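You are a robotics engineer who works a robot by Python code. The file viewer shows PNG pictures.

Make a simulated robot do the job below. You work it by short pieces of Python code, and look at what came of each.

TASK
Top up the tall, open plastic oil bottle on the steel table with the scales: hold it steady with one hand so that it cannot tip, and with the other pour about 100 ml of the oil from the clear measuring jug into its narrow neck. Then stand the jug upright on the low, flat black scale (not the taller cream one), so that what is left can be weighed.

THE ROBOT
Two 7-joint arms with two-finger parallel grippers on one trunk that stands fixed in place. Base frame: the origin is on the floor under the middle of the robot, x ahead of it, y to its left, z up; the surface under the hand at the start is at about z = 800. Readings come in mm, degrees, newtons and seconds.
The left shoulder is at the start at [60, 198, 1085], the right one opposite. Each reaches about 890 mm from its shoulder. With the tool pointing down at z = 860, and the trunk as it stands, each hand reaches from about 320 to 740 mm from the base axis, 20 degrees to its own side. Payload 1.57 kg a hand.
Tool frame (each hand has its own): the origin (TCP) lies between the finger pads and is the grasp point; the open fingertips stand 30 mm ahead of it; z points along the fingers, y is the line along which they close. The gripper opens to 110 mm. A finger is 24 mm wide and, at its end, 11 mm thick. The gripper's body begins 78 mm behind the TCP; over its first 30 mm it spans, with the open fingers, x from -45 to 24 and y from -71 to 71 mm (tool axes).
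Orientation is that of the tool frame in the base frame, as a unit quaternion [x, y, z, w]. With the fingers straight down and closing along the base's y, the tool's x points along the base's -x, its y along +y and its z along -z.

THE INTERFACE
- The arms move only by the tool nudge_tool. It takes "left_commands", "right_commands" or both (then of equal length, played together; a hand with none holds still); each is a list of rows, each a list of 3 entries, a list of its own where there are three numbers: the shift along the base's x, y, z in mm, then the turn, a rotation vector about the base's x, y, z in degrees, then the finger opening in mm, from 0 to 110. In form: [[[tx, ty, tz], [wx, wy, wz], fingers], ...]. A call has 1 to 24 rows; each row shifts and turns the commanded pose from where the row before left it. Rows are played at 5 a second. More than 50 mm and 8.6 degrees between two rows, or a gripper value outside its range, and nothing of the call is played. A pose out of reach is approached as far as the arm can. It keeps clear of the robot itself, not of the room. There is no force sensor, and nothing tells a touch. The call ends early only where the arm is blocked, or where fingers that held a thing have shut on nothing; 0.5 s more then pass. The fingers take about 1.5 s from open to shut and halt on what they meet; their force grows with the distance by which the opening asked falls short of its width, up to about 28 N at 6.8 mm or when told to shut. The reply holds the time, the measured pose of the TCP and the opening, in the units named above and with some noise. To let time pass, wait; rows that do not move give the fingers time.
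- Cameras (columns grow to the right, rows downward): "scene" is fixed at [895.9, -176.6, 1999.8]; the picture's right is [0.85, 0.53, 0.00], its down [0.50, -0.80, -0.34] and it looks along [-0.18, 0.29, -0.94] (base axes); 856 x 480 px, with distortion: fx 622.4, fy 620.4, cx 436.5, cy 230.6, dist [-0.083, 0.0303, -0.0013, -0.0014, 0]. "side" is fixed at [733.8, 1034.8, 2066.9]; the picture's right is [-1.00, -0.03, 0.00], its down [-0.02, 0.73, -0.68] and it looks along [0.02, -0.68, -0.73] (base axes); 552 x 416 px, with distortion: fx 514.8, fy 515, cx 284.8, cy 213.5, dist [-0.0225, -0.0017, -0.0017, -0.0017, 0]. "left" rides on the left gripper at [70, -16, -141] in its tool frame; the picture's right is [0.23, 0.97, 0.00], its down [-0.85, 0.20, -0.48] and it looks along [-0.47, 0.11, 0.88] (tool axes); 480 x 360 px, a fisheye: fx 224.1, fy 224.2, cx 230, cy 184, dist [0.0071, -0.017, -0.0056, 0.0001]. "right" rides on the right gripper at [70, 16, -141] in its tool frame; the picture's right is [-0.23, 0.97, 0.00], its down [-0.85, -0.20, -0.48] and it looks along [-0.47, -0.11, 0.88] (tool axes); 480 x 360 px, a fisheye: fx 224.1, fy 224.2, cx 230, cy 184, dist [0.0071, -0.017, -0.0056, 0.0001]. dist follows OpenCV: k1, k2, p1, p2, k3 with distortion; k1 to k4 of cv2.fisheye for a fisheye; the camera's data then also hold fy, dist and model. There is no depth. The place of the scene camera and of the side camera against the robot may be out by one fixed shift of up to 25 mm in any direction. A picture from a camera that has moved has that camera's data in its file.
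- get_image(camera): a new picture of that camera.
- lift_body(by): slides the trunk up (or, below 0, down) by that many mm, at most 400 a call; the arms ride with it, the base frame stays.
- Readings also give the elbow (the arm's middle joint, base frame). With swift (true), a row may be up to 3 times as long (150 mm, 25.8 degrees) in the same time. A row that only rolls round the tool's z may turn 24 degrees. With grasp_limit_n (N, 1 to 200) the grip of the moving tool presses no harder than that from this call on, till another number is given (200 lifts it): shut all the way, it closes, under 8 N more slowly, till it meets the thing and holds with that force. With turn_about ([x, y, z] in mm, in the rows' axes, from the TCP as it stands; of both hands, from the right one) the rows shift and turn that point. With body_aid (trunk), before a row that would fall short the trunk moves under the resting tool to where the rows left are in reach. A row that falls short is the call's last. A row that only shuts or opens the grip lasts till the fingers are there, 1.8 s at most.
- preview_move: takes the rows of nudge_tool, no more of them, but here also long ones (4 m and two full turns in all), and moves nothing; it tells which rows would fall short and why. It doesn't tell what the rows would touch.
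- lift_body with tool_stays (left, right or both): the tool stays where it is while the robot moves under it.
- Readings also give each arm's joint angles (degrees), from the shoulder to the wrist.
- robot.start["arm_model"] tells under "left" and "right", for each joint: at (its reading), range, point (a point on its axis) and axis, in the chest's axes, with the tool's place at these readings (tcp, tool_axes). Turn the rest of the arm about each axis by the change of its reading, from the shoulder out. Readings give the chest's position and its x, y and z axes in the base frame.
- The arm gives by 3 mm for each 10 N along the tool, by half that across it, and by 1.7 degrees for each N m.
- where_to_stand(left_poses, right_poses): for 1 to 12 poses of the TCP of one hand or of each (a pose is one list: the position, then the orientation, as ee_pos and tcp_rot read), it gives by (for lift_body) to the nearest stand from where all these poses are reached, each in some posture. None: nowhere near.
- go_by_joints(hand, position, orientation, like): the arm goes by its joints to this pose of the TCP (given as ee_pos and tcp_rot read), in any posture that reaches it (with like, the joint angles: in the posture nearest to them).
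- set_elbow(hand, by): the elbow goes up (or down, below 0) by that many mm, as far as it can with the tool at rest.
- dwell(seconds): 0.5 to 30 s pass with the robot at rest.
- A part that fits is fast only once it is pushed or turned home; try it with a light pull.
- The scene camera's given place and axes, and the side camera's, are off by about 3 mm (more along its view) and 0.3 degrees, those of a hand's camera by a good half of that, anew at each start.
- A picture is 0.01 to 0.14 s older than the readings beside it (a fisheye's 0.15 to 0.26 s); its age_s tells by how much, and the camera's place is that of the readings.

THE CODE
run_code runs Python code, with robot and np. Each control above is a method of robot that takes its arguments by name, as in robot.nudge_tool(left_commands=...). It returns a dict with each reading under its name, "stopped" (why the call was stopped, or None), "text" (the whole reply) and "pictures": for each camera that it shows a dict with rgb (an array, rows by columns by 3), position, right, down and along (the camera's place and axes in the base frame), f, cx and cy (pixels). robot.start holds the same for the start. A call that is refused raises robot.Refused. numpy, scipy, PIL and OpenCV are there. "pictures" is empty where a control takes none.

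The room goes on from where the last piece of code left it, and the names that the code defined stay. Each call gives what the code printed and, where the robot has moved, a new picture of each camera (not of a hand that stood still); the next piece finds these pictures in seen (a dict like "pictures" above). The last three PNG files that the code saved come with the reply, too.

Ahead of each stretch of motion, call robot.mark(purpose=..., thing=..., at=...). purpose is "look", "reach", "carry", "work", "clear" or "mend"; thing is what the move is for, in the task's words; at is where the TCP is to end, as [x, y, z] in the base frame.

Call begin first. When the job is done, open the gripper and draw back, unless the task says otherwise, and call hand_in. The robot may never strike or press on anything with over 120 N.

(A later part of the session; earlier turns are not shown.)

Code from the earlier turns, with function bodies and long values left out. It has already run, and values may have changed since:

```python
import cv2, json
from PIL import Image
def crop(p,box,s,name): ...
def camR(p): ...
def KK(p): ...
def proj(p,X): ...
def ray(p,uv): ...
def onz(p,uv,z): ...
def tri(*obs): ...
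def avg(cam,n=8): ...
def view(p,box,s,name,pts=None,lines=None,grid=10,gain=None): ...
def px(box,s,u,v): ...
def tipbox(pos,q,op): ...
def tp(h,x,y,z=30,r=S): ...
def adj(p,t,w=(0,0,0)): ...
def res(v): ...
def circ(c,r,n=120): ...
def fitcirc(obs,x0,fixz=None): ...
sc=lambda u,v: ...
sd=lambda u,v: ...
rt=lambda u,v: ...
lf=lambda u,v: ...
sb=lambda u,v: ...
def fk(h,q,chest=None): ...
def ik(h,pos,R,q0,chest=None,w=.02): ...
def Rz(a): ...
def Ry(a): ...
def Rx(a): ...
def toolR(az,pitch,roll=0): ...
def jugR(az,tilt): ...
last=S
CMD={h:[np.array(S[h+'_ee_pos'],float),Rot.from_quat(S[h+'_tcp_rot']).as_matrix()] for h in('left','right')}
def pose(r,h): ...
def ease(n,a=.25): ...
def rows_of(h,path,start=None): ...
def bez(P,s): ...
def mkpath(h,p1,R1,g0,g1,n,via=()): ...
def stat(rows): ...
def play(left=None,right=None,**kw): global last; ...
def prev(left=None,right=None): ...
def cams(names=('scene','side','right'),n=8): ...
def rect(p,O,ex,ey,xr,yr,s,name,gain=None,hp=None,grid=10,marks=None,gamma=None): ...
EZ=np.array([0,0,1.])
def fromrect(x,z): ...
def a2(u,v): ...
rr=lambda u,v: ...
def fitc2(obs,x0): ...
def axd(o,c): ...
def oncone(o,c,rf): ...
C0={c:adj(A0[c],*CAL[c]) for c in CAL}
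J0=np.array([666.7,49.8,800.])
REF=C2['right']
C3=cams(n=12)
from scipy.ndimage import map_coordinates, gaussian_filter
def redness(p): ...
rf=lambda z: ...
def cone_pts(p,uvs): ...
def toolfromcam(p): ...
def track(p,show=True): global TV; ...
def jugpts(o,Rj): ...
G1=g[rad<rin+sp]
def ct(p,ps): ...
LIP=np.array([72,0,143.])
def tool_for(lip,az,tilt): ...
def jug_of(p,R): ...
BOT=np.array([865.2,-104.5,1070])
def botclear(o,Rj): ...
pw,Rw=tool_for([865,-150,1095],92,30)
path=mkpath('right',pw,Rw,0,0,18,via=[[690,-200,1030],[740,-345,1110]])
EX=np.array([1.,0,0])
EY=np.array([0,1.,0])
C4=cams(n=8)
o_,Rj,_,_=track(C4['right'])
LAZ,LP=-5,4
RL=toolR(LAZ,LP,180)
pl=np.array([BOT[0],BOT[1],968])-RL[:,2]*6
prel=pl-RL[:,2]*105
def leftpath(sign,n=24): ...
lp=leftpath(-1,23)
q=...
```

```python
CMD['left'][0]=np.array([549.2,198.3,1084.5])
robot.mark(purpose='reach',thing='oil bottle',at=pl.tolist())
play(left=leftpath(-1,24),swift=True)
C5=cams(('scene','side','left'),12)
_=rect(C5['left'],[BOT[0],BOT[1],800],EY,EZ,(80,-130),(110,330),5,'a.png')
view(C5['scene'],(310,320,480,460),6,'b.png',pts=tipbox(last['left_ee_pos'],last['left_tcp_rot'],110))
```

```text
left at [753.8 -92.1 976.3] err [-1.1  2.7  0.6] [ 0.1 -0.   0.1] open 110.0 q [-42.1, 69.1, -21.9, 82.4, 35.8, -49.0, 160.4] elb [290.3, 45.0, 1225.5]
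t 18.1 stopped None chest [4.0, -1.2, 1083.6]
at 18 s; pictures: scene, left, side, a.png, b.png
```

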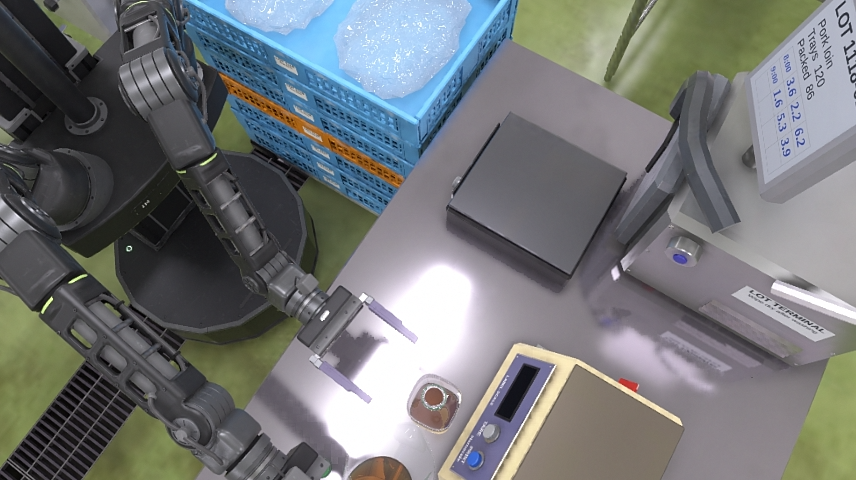

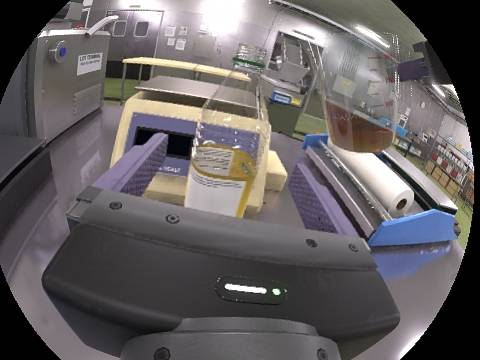

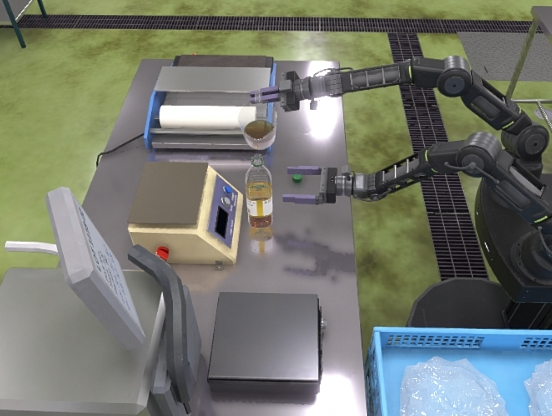

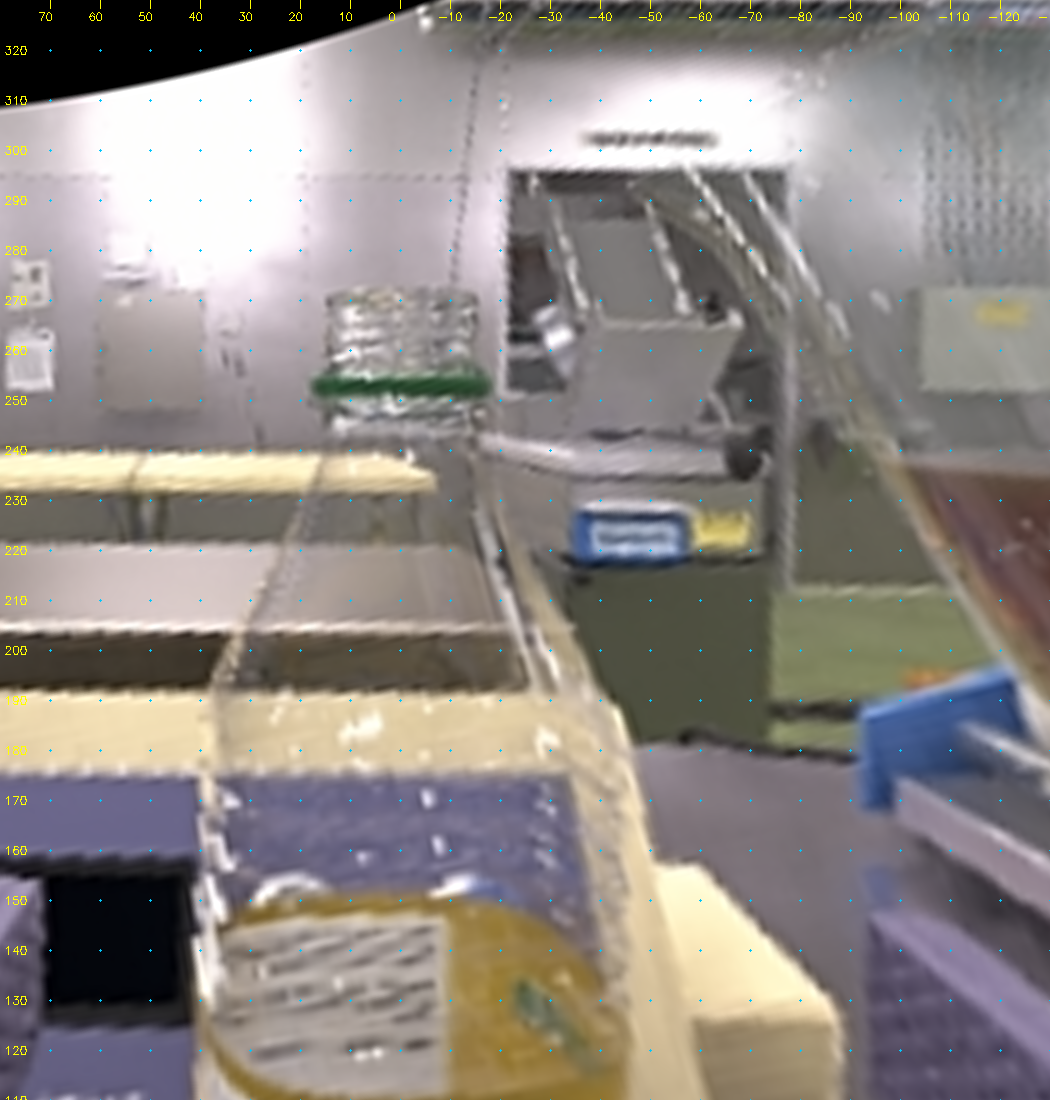

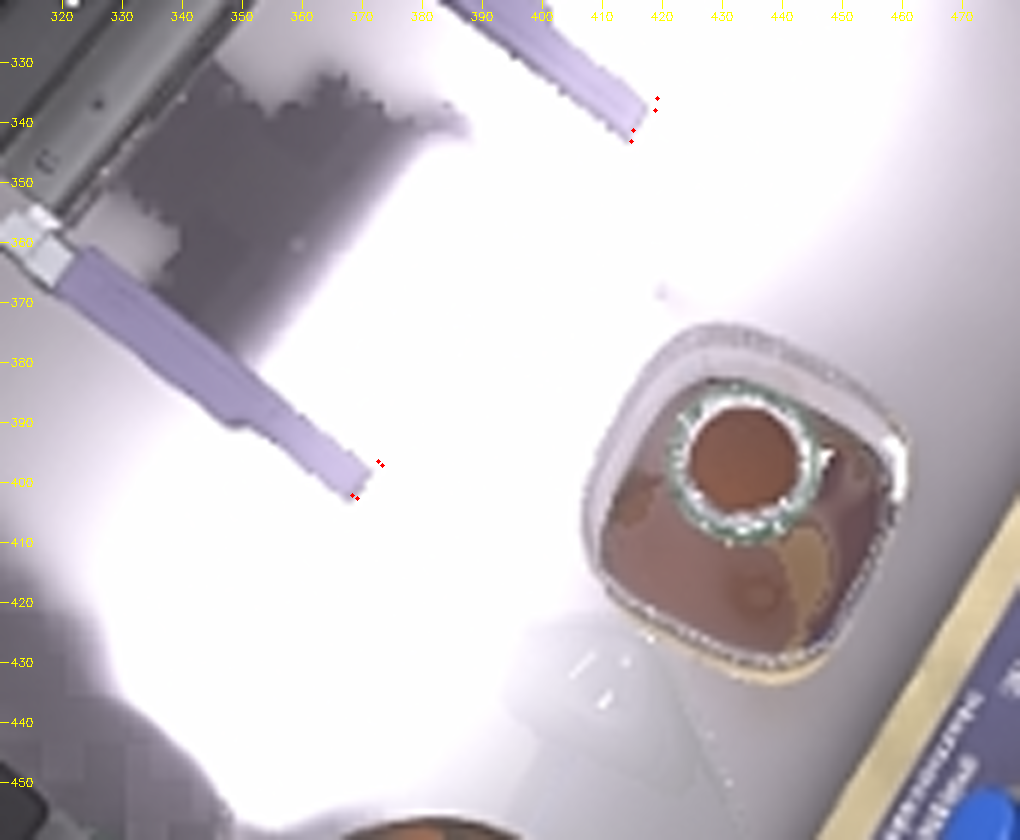

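```python
pl=pl+[0,-1,0]
play(left=mkpath('left',pl,RL,110,102,8))
C6=cams(('scene','side','left'),8)
_=rect(C6['scene'],[BOT[0],BOT[1],980],Rz(LAZ)[:,0],Rz(LAZ)[:,1],(-90,60),(-80,80),6,'a.png')
print(last['right_ee_pos'])
```

```text
left at [ 858.7 -104.6  969.8] err [-0.5  0.4  1.4] [ 0.3  0.2 -0.2] open 103.1 q [-29.4, 87.1, -18.1, 40.6, 44.8, -31.7, 141.6] elb [335.0, 58.9, 1118.3]
t 20.2 stopped None chest [2.9, -2.0, 1084.4]
[869.5, -324.9, 1128.9]
at 20 s; pictures: scene, left, side, a.png
```

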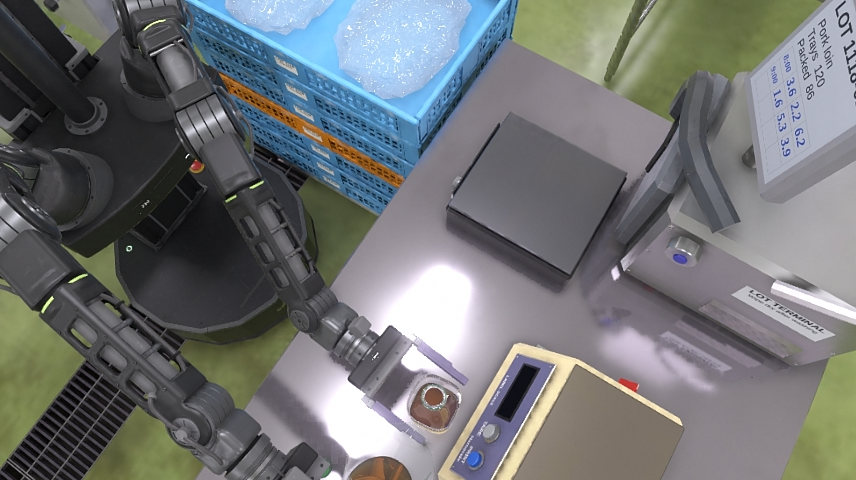

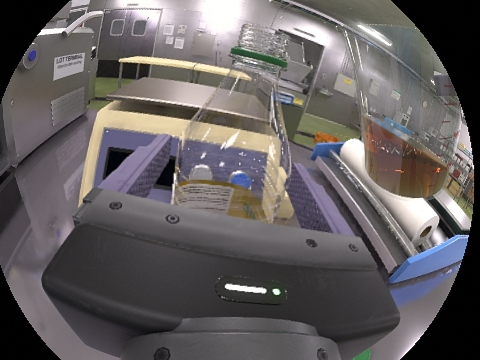

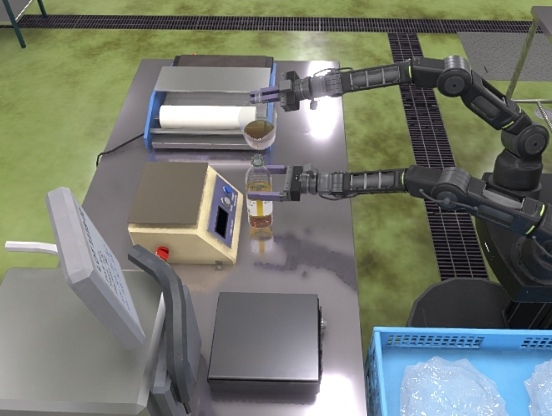

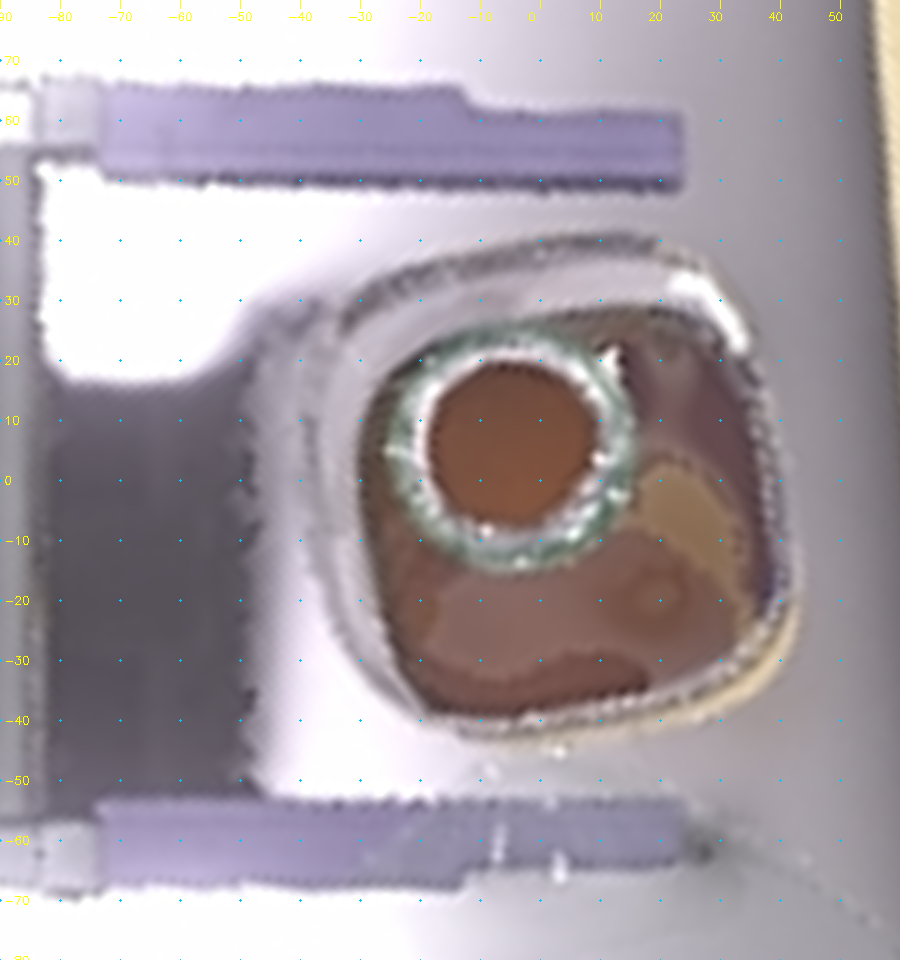

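```python
pl=pl+[0,1.3,0]
robot.mark(purpose='work',thing='oil bottle',at=pl.tolist())
play(left=[(pl,RL,92),(pl,RL,85),(pl,RL,68),(pl,RL,68)],grasp_limit_n=12)
print(last['text'])
C7=cams(('scene','side','left','right'),16)
_=rect(C7['scene'],[BOT[0],BOT[1],1071.5],EX,EY,(-60,60),(-90,60),6,'a.png')
_=rect(C7['left'],[BOT[0],BOT[1],800],EY,EZ,(60,-130),(170,330),5,'b.png')
o_,Rj,_,_=track(C7['right'])
_=rect(C7['right'],[BOT[0],BOT[1],800],EY,EZ,(60,-130),(170,330),5,'c.png')
```

```text
left at [ 858.7 -103.   969.9] err [-0.5  0.7  1.5] [ 0.1  0.2 -0.1] open 81.0 q [-29.1, 87.1, -18.0, 40.5, 44.4, -31.6, 141.9] elb [336.3, 60.7, 1114.1]
t 22.6 stopped None chest [3.1, -1.9, 1084.4]
clock: 22.6
left_ee_pos: [858.7, -103.0, 969.9]
left_tcp_rot: [0.732, -0.033, 0.68, 0.03]
left_opening: 81.0
left_joint angles: [-29.1, 87.1, -18.0, 40.5, 44.4, -31.6, 141.9]
left_elbow: [336.3, 60.7, 1114.1]
right_ee_pos: [869.8, -324.7, 1128.7]
right_tcp_rot: [-0.147, 0.792, -0.196, 0.56]
right_opening: 9.8
right_joint angles: [-8.8, 47.5, -25.4, 59.0, -60.2, 0.7, 29.1]
right_elbow: [309.0, -236.7, 1266.1]
left joints allow a turn about the tool's z of: [340.0, -100.0]
trunk travel left (down, up): [-533.0, 57.0]
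chest position: [3.1, -1.9, 1084.4]
chest axes: [[1.0, 0.0001, -0.0034], [-0.0001, 1.0, 0.0011], [0.0034, -0.0011, 1.0]]
inhand [ 0.07  1.71  1.    0.32  1.62 -0.  ] rms 0.377 base [ 866.2 -286.4 1007.6] az,roll,tilt [9.187e+01 7.000e-02 3.024e+01] lip [ 861.9 -152.2 1094.9]
at 23 s; pictures: scene, left, side, a.png, b.png, c.png
```

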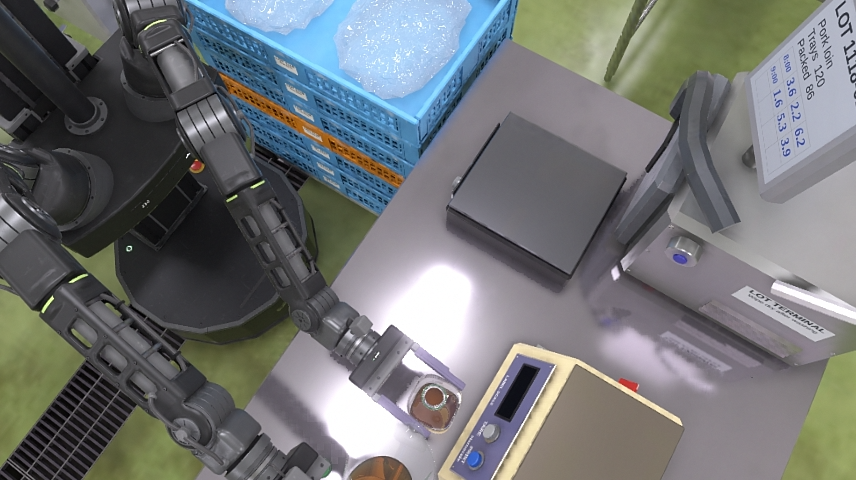

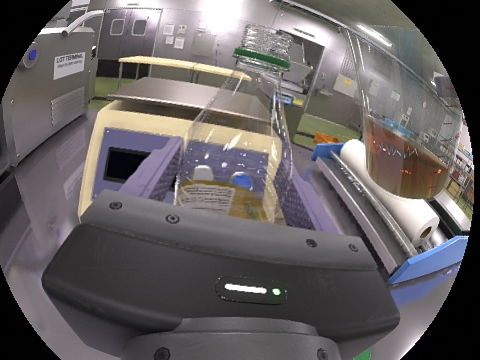

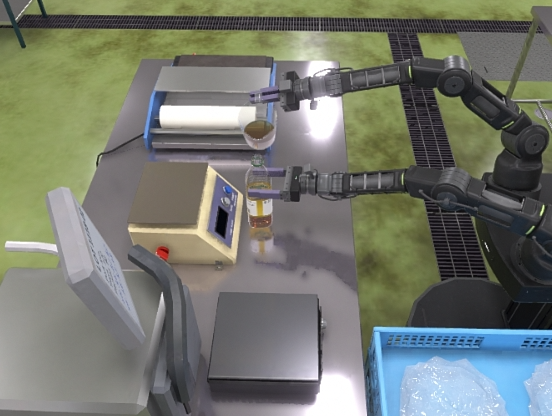

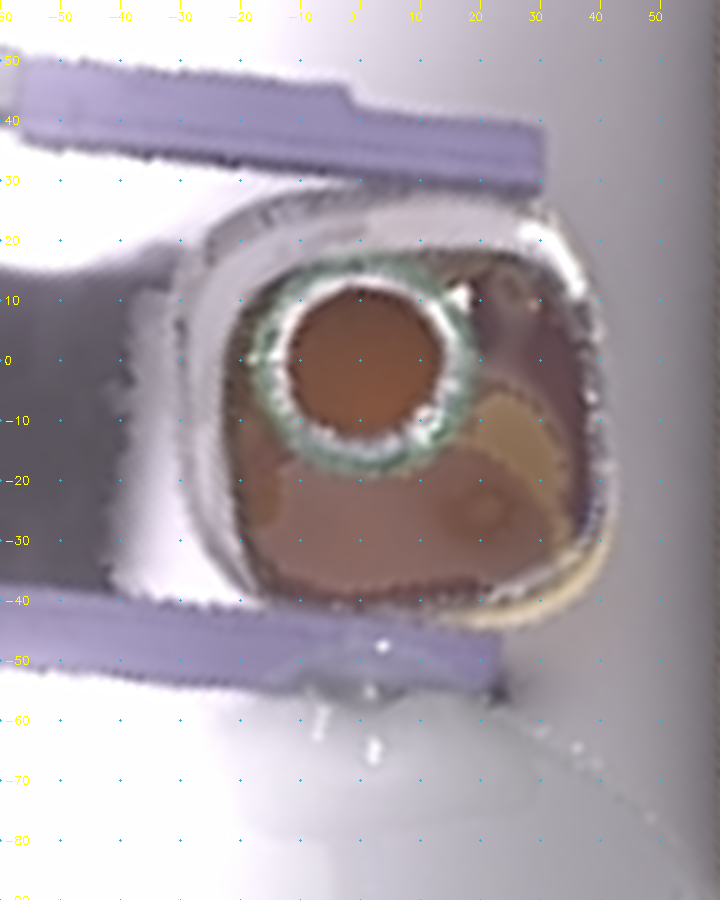

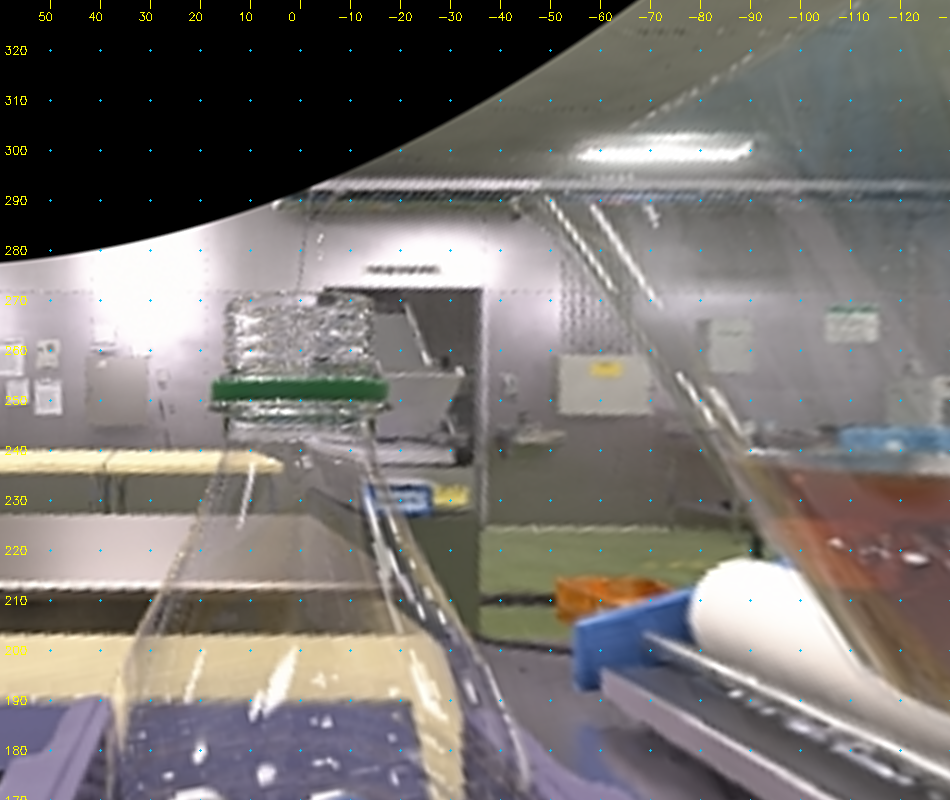

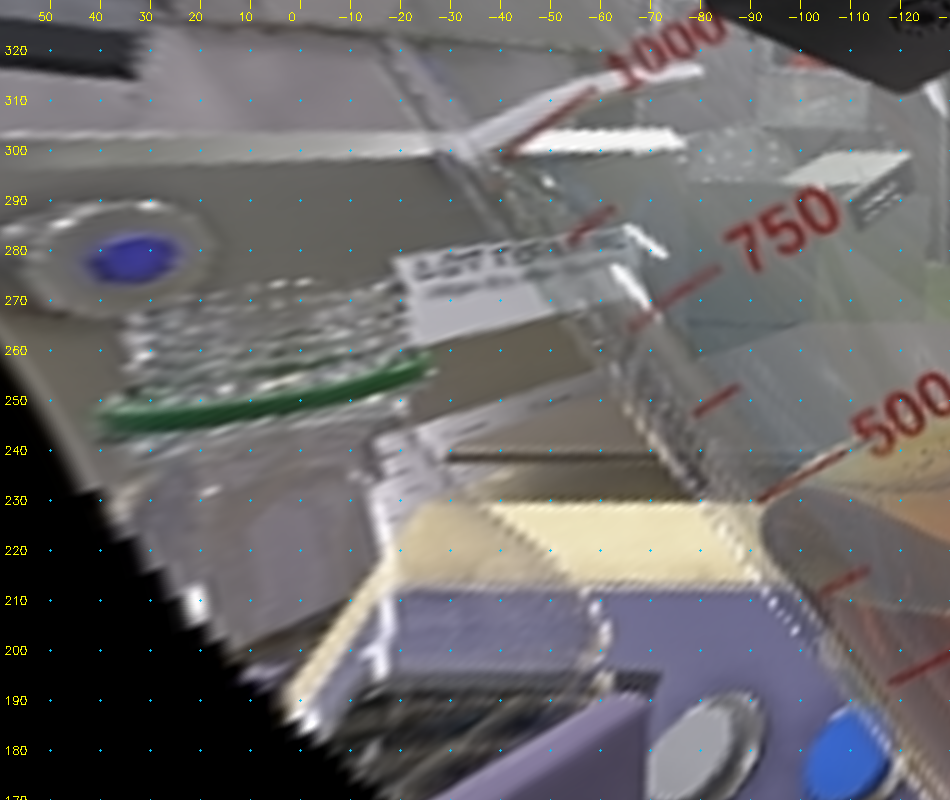

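```python
BOT=np.array([865.8,-104.6,1070.])
ST={'lip':np.array([865,-150,1095.]),'az':92,'tilt':30}
def tiltpath(lip,tilt,n,az=None,a=.25):
    az=ST['az'] if az is None else az;lip=np.array(lip,float)
    pa=[(*tool_for(ST['lip']+(lip-ST['lip'])*s,ST['az']+(az-ST['az'])*s,ST['tilt']+(tilt-ST['tilt'])*s),0) for s in ease(n,a)]
    ST.update(lip=lip,az=az,tilt=tilt);return pa
pa=tiltpath([865.5,-111,1088],50,12)
robot.mark(purpose='work',thing='oil from the measuring jug into the bottle',at=tool_for([865.5,-110,1082],92,68)[0].tolist())
play(right=pa,grasp_limit_n=200);print(last['left_opening'],last['left_ee_pos'])
def look(n=12):
    D=cams(('scene','side','left','right'),n);o_,Rj,_,_=track(D['right']);L=o_+Rj@LIP
    rect(D['scene'],[BOT[0],BOT[1],1070],EX,EY,(-45,45),(-60,30),9,'a.png')
    rect(D['left'],[BOT[0],BOT[1],800],EY,EZ,(30,-90),(220,320),9,'b.png',marks=[(L[1]-BOT[1],L[2]-800)])
    d=BOT-D['right']['position'];e=np.array([-d[1],d[0],0]);e/=np.linalg.norm(e);print('right view axis',e.round(2))
    rect(D['right'],[BOT[0],BOT[1],800],e,EZ,(30,-70),(220,320),9,'c.png')
    return D
D1=look()
```

```text
right at [ 870.  -262.8 1180.5] err [-0.8  0.4  1.2] [0.3 0.  0.3] open 9.8 q [-29.2, 54.5, -52.3, 59.2, -60.6, 2.7, 32.3] elb [304.0, -157.2, 1273.5]
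t 25.5 stopped None chest [3.2, -1.7, 1084.4]
81.0 [859.9, -103.4, 969.9]
inhand [0.08 1.72 0.97 0.27 1.7  0.01] rms 0.359 base [ 868.8 -266.9 1052.2] az,roll,tilt [ 9.223e+01 -4.000e-02  5.010e+01] lip [ 862.8 -111.1 1088.7]
right view axis [-0.73  0.68  0.  ]
at 27 s; pictures: scene, right, side, a.png, b.png, c.png
```

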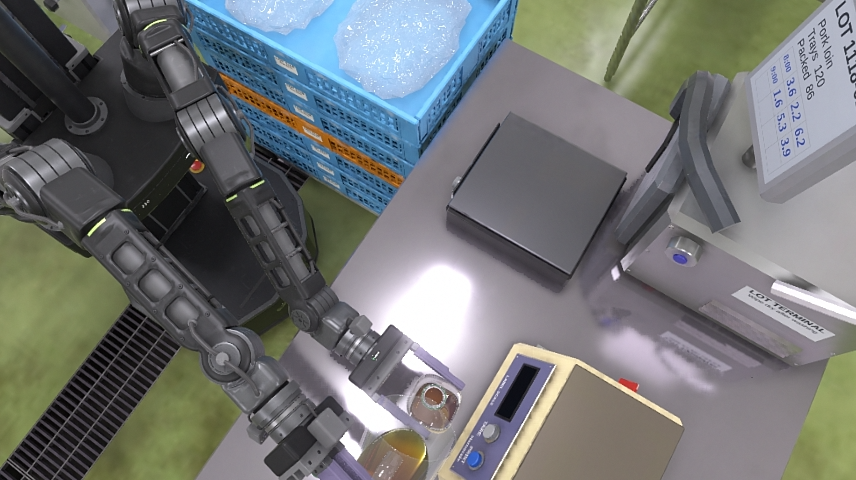

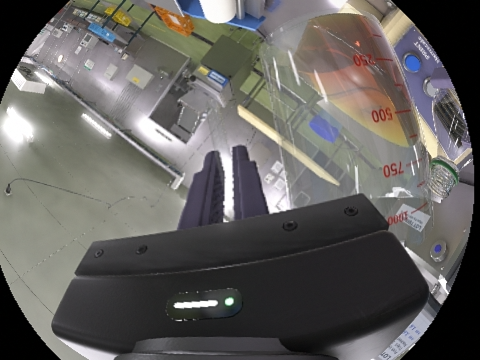

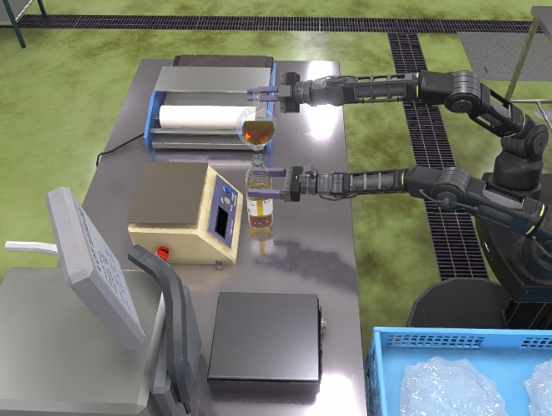

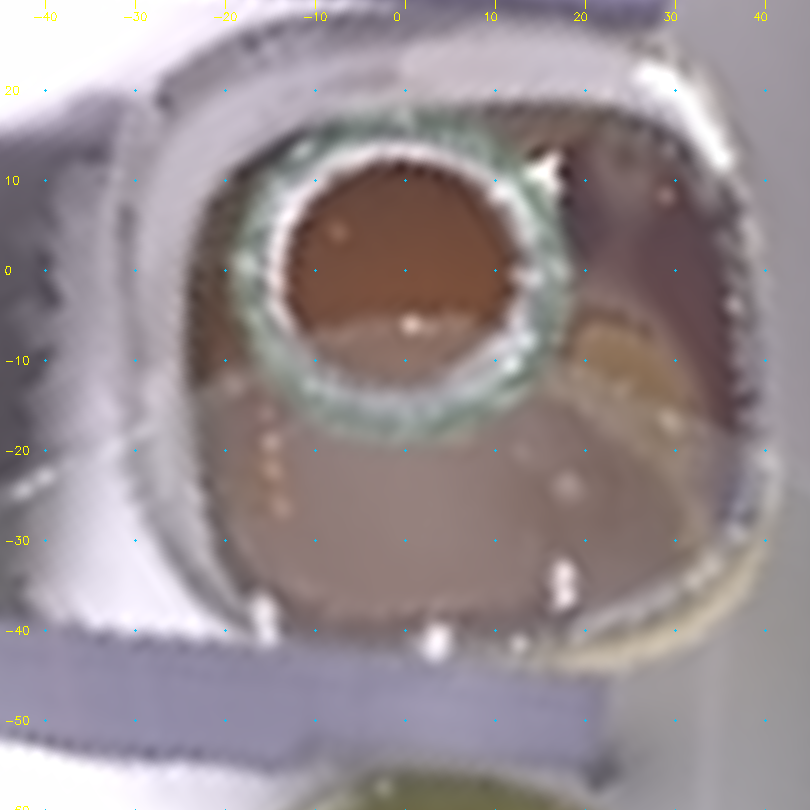

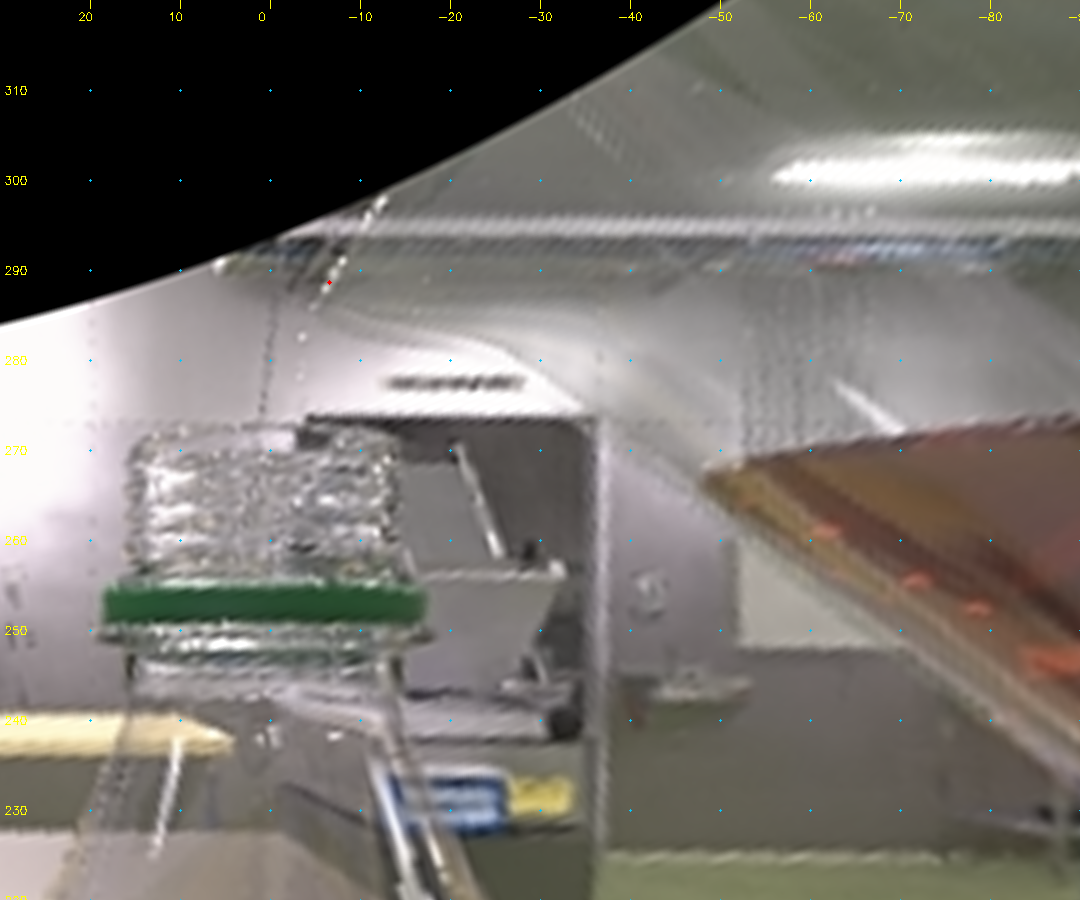

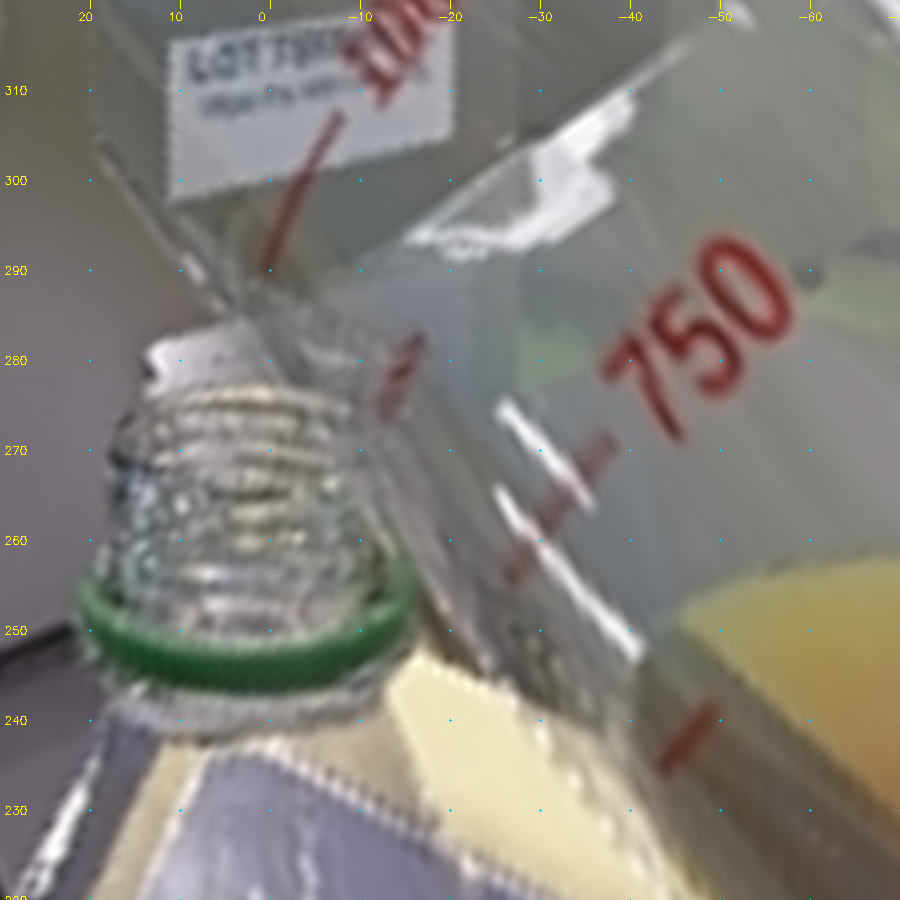

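```python
def contour(n,h,m=180):
    t=np.linspace(0,2*np.pi,m,endpoint=False);k=n[0]*np.cos(t)+n[1]*np.sin(t)
    z=(h-47.4*k)/(n[2]+.0635*k);r=47.4+.0635*z
    return np.c_[r*np.cos(t),r*np.sin(t),z],np.degrees(t)
def wallpt(n,h,zs,side):
    r=47.4+.0635*zs;k=(h-n[2]*zs)/r/np.hypot(n[0],n[1]);a0=np.arctan2(-n[1],-n[0])
    t=a0+side*np.arccos(np.clip(-k,-1,1));return np.c_[r*np.cos(t),r*np.sin(t),zs]
import matplotlib;matplotlib.use('Agg')
def level(D,name=None,Vs=(260,160)):
    o,Rj,_,_=track(D['right'],show=False);n=Rj[2];H=np.sort(G1[::3]@n);hV=lambda V:H[int(V*1000/3)]
    Vg=np.arange(90,330,2);out={};strips=[]
    for cam,side in(('right',1),('right',-1),('left',1)):
        p=D[cam];im=p['flt'] if 'flt' in p else p['rgb'].astype(float);zs=np.linspace(12,85,60)
        I=[]
        for V in Vg:
            uv=proj(p,o+wallpt(n,hV(V),zs,side)@Rj.T);I.append(np.stack([map_coordinates(im[...,c],[uv[:,1],uv[:,0]],order=1) for c in range(3)],-1))
        I=np.array(I);s=np.log((I[...,0]+5)/(I[...,2]+5));d=-np.gradient(gaussian_filter(s,(2,1)),axis=0);pr=np.median(d,1)
        out[cam+str(side)]=int(Vg[np.argmax(pr)])
        st=cv2.resize(I[::-1].astype(np.uint8),(300,len(Vg)*5),interpolation=cv2.INTER_CUBIC)
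        for V in range(100,330,20):
            y=int((328-V)/2*5+2);cv2.line(st,(0,y),(10,y),(0,255,255),1);cv2.putText(st,str(V),(12,y+4),0,.4,(0,255,255),1)
        strips.append(st)
    if name:Image.fromarray(np.hstack(strips)).save(name)
    return out
print(level(D1,'a.png'))
o_,Rj,_,_=track(D1['right']);n=Rj[2];H=np.sort(G1@n)
Ls=[]
for V in (260,):
    Q,_=contour(n,H[V*1000]);Ls.append(o_+Q[Q[:,2]>2]@Rj.T)
view(D1['right'],(270,0,470,200),5,'b.png',lines=Ls,grid=20)
Q,_=contour(EZ,np.sort(G1[:,2])[260000]);print(Q[0])
view(REF,(255,10,430,130),6,'c.png',lines=[J0+Q],grid=20)
```

```text
Traceback (most recent call last):
  File "code25", line 9, in <module>
    import matplotlib;matplotlib.use('Agg')
    ^^^^^^^^^^^^^^^^^
ModuleNotFoundError: No module named 'matplotlib'
at 27 s; pictures: none, as the robot has not moved
```

```python
Gs=G1[np.random.default_rng(0).permutation(len(G1))[:len(G1)//3]]+np.random.default_rng(1).uniform(-.5,.5,(len(G1)//3,3))
def level(D,name=None):
    o,Rj,_,_=track(D['right'],show=False);n=Rj[2];H=np.sort(Gs@n);hV=lambda V:H[int(V*1000/3)]
    Vg=np.arange(90,330,2);out={};strips=[]
    for cam,side in(('right',1),('right',-1),('left',1)):
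        p=D[cam];im=p['flt'] if 'flt' in p else p['rgb'].astype(float);zs=np.linspace(12,85,60)
        I=[]
        for V in Vg:
            uv=proj(p,o+wallpt(n,hV(V),zs,side)@Rj.T);I.append(np.stack([map_coordinates(im[...,c],[uv[:,1],uv[:,0]],order=1) for c in range(3)],-1))
        I=np.array(I);s=np.log((I[...,0]+5)/(I[...,2]+5));d=-np.gradient(gaussian_filter(s,(2,1)),axis=0);pr=np.median(d,1)
        out[cam+str(side)]=int(Vg[np.argmax(pr)])
        st=cv2.resize(I[::-1].astype(np.uint8),(300,len(Vg)*5),interpolation=cv2.INTER_CUBIC)
        for V in range(100,330,20):
            y=int((328-V)/2*5+2);cv2.line(st,(0,y),(10,y),(0,255,255),1);cv2.putText(st,str(V),(12,y+4),0,.4,(0,255,255),1)
        strips.append(st)
    if name:Image.fromarray(np.hstack(strips)).save(name)
    return out
import time;t0=time.time();print(level(D1,'a.png'),time.time()-t0)
o_,Rj,_,_=track(D1['right']);n=Rj[2];H=np.sort(G1@n)
Q,_=contour(n,H[260000]);Ls=[o_+Q[Q[:,2]>2]@Rj.T]
view(D1['right'],(270,0,470,200),5,'b.png',lines=Ls,grid=20)
Q,_=contour(EZ,np.sort(Gs[:,2])[260000//3]);print(Q[0])
view(REF,(255,10,430,130),6,'c.png',lines=[J0+Q],grid=20)
```

```text
{'right1': 258, 'right-1': 238, 'left1': 210} 0.2690865993499756
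inhand [0.07 1.74 1.02 0.31 1.46 0.05] rms 0.364 base [ 869.  -266.9 1052.2] az,roll,tilt [ 9.227e+01 -1.000e-02  5.012e+01] lip [ 862.8 -111.1 1088.7]
[49.76327018  0.         37.21685328]
at 27 s; pictures: a.png, b.png, c.png
```

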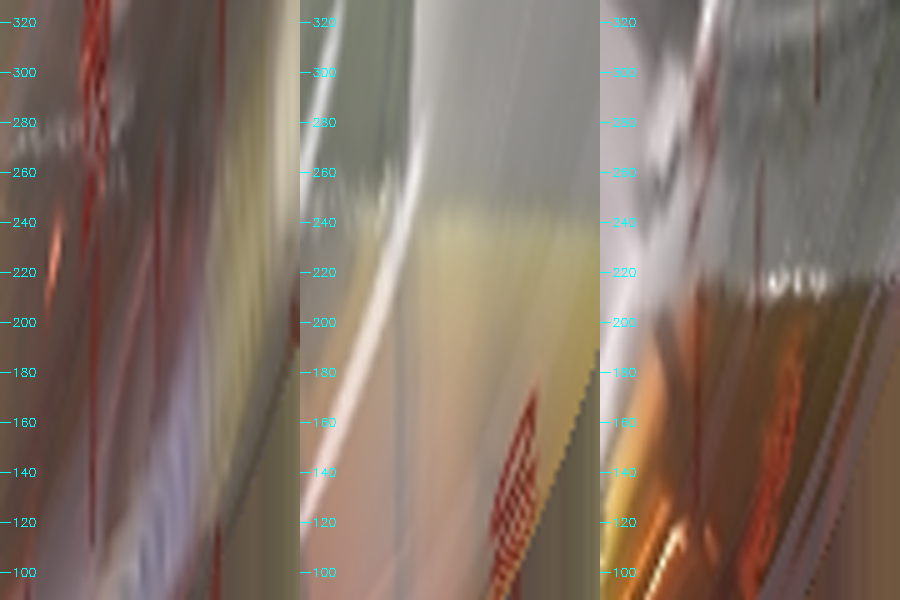

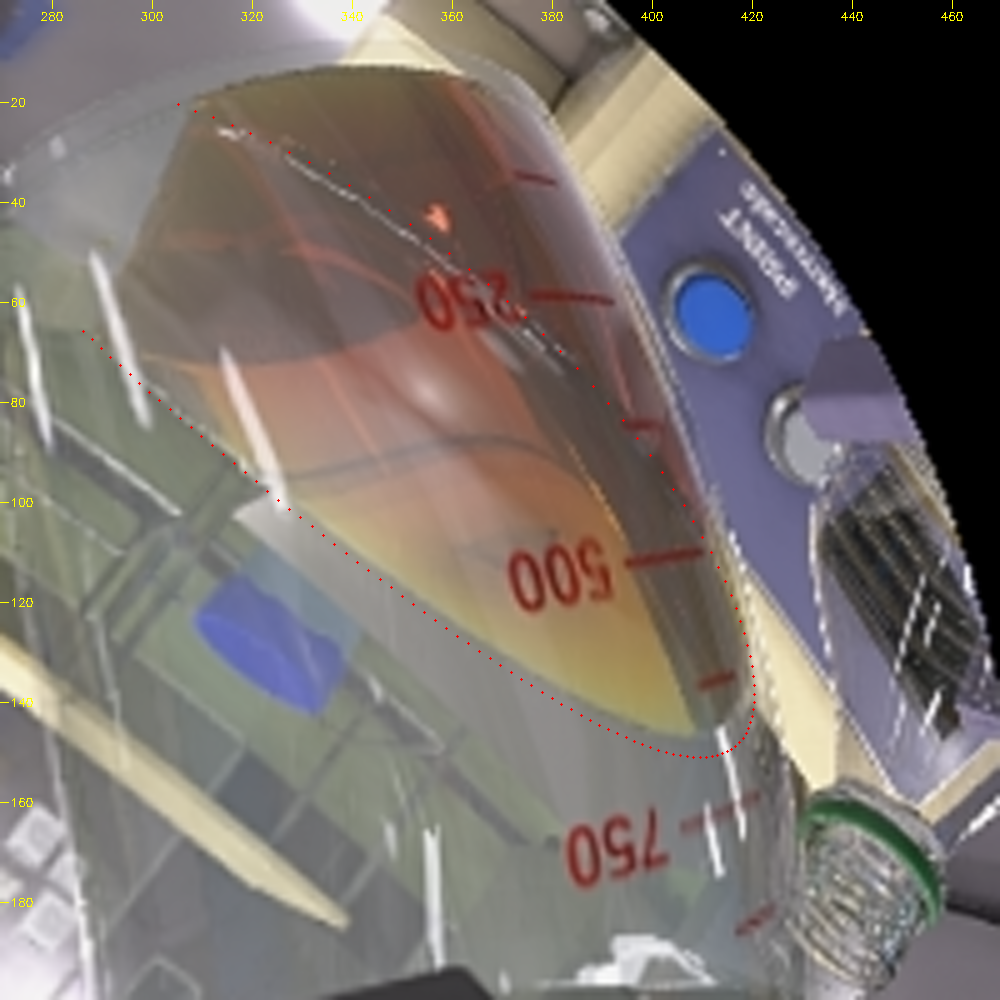

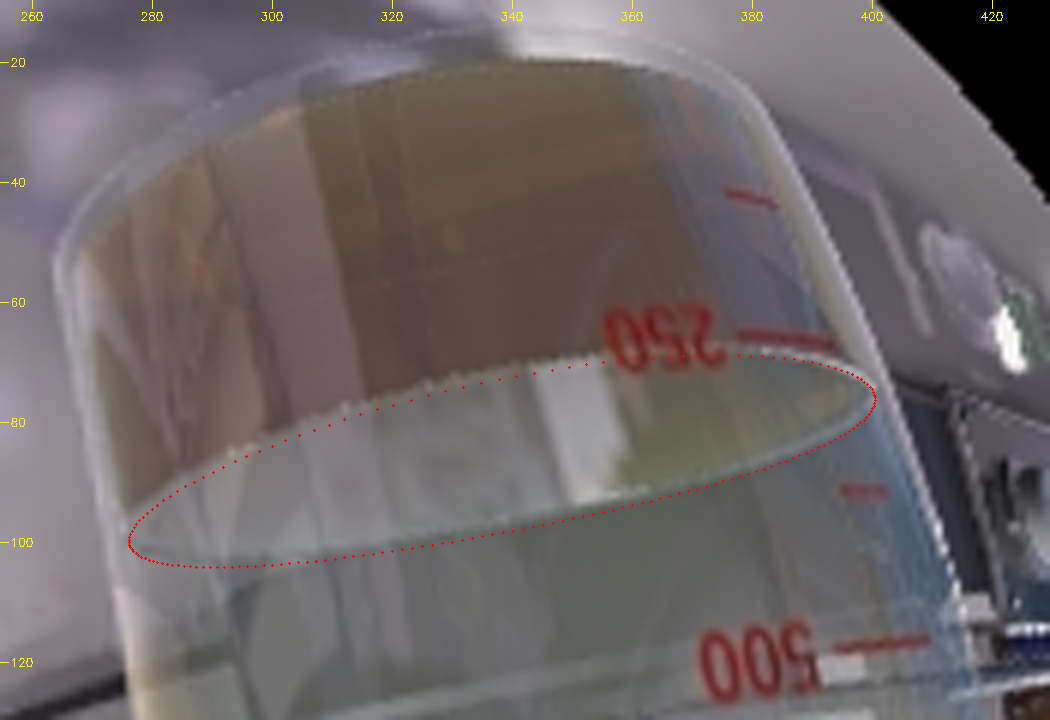

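```python
def sched(tilts,lip=None,nl=None):
    l0=ST['lip'].copy();l1=l0 if lip is None else np.array(lip,float);nl=nl or len(tilts);pa=[]
    for i,t in enumerate(tilts):
        pa.append((*tool_for(l0+(l1-l0)*min(1,(i+1)/nl),ST['az'],t),0))
    ST.update(lip=l1,tilt=tilts[-1]);return pa
tl=50+np.cumsum([.6,1.1,1.2,1.2,1.1,.9,.8,.7,.6,.5,.5,.4,.4,.4,.4,.4,.4,.4,.3,.2]);print(tl[-1])
play(right=sched(tl,[864,-111,1083],7))
def look(n=1):
    D=cams(('right','left','scene','side'),n);o_,Rj,_,_=track(D['right'])
    rect(D['scene'],[BOT[0],BOT[1],1070],EX,EY,(-35,35),(-60,30),7,'t1.png')
    rect(D['left'],[BOT[0],BOT[1],800],EY,EZ,(35,-65),(215,305),7,'t2.png')
    Image.fromarray(np.hstack([np.array(Image.open(f))[:630] for f in('t1.png','t2.png')])).save('a.png')
    print(level(D,'b.png'))
    view(D['right'],(270,0,470,240),4,'c.png',grid=20)
    return D
D2=look()
```

```text
62.5
right at [ 868.  -239.5 1205.2] err [-0.5  0.3  0.1] [ 0.2  0.1 -0. ] open 9.8 q [-35.4, 58.4, -61.0, 58.9, -64.3, 4.9, 31.9] elb [299.8, -126.5, 1268.2]
t 30.7 stopped None chest [3.2, -1.5, 1084.4]
inhand [0.05 1.7  1.03 0.36 1.57 0.08] rms 0.434 base [ 866.  -272.  1082.2] az,roll,tilt [ 9.219e+01 -6.000e-02  6.249e+01] lip [ 859.9 -112.1 1084.4]
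{'right1': 266, 'right-1': 230, 'left1': 182}
at 32 s; pictures: scene, right, side, a.png, b.png, c.png
```

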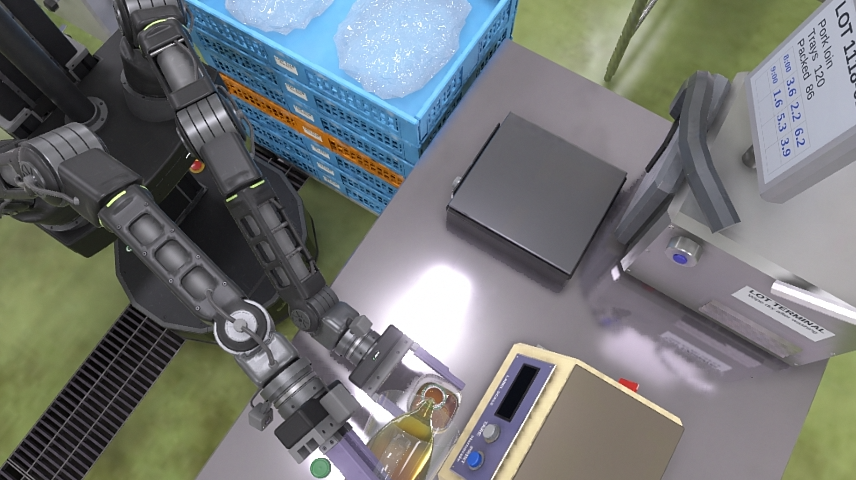

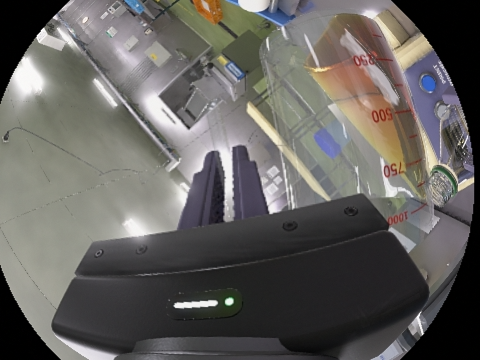

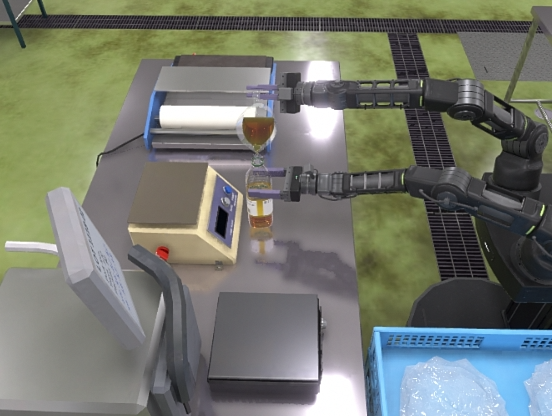

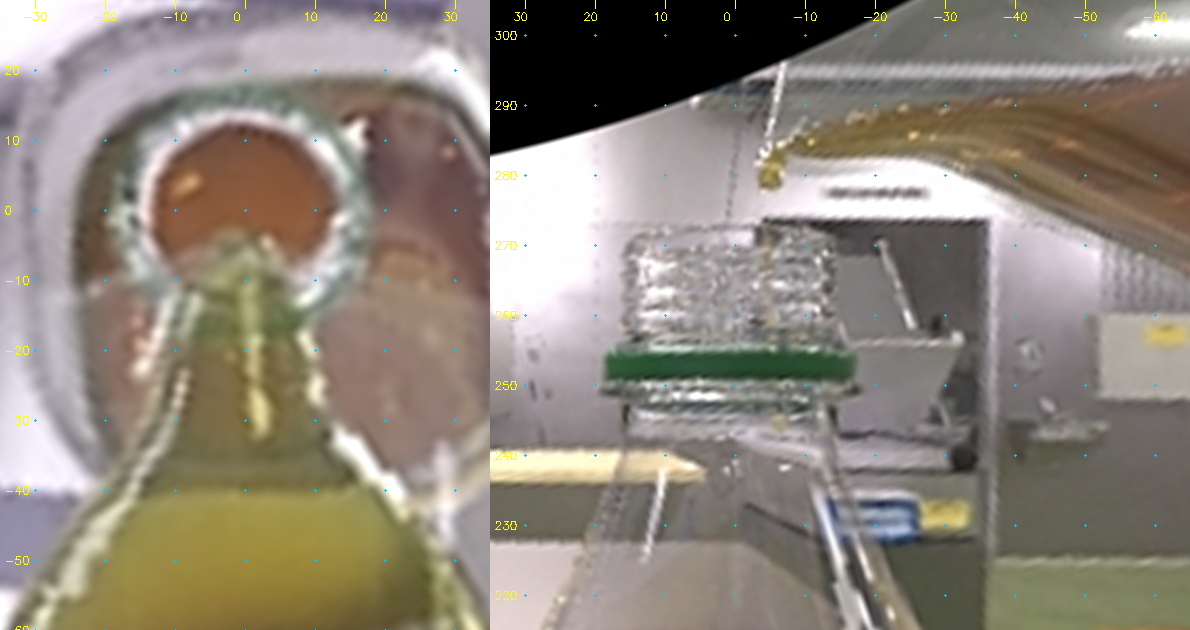

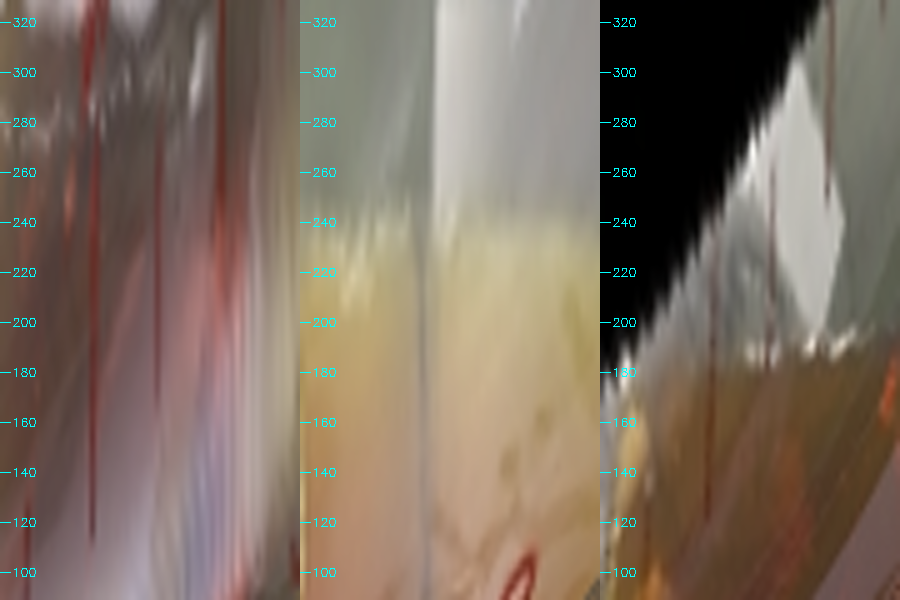

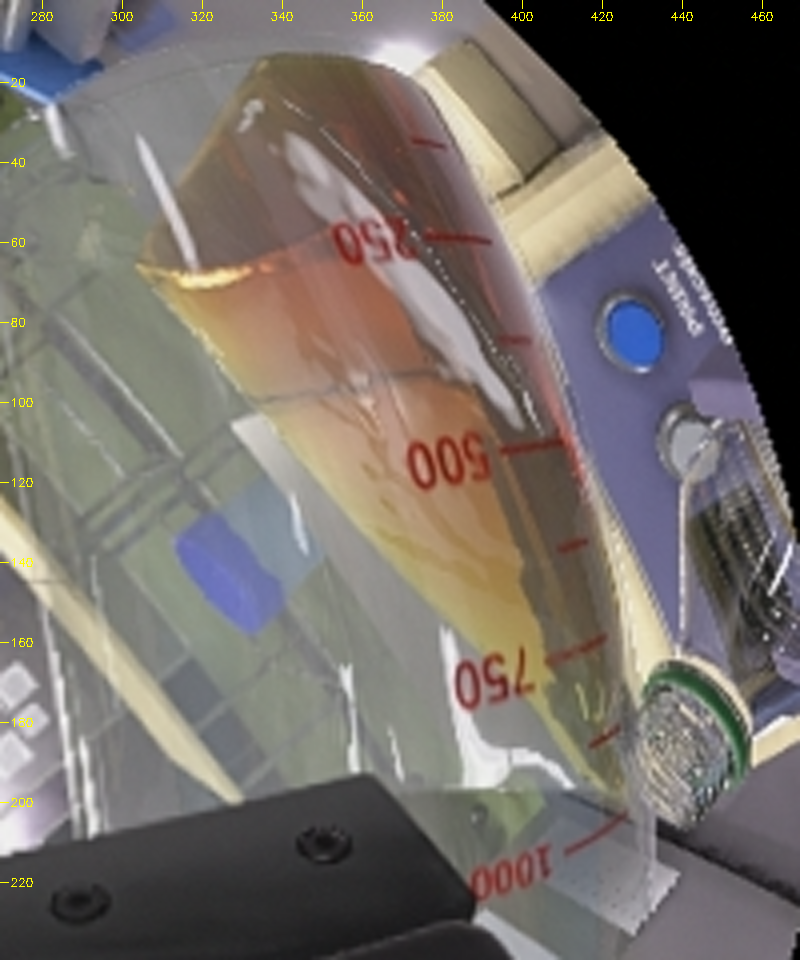

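```python
tl=62.5+np.cumsum([.3]*8+[.22]*16);print(tl[-1])
play(right=sched(tl,[864.2,-111,1082],12))
D3=look()
```

```text
68.42
right at [ 867.  -226.2 1217.2] err [-1.2  0.4  0.5] [0.3 0.2 0.3] open 9.8 q [-37.3, 59.9, -63.5, 58.3, -66.5, 6.0, 31.0] elb [297.7, -113.5, 1265.2]
t 39.7 stopped None chest [3.1, -1.5, 1084.4]
inhand [0.03 1.69 1.06 0.41 1.48 0.12] rms 0.438 base [ 868.2 -270.3 1098.4] az,roll,tilt [9.246e+01 2.000e-02 6.833e+01] lip [ 861.3 -111.  1084.3]
{'right1': 196, 'right-1': 180, 'left1': 136}
at 41 s; pictures: scene, right, side, a.png, b.png, c.png
```

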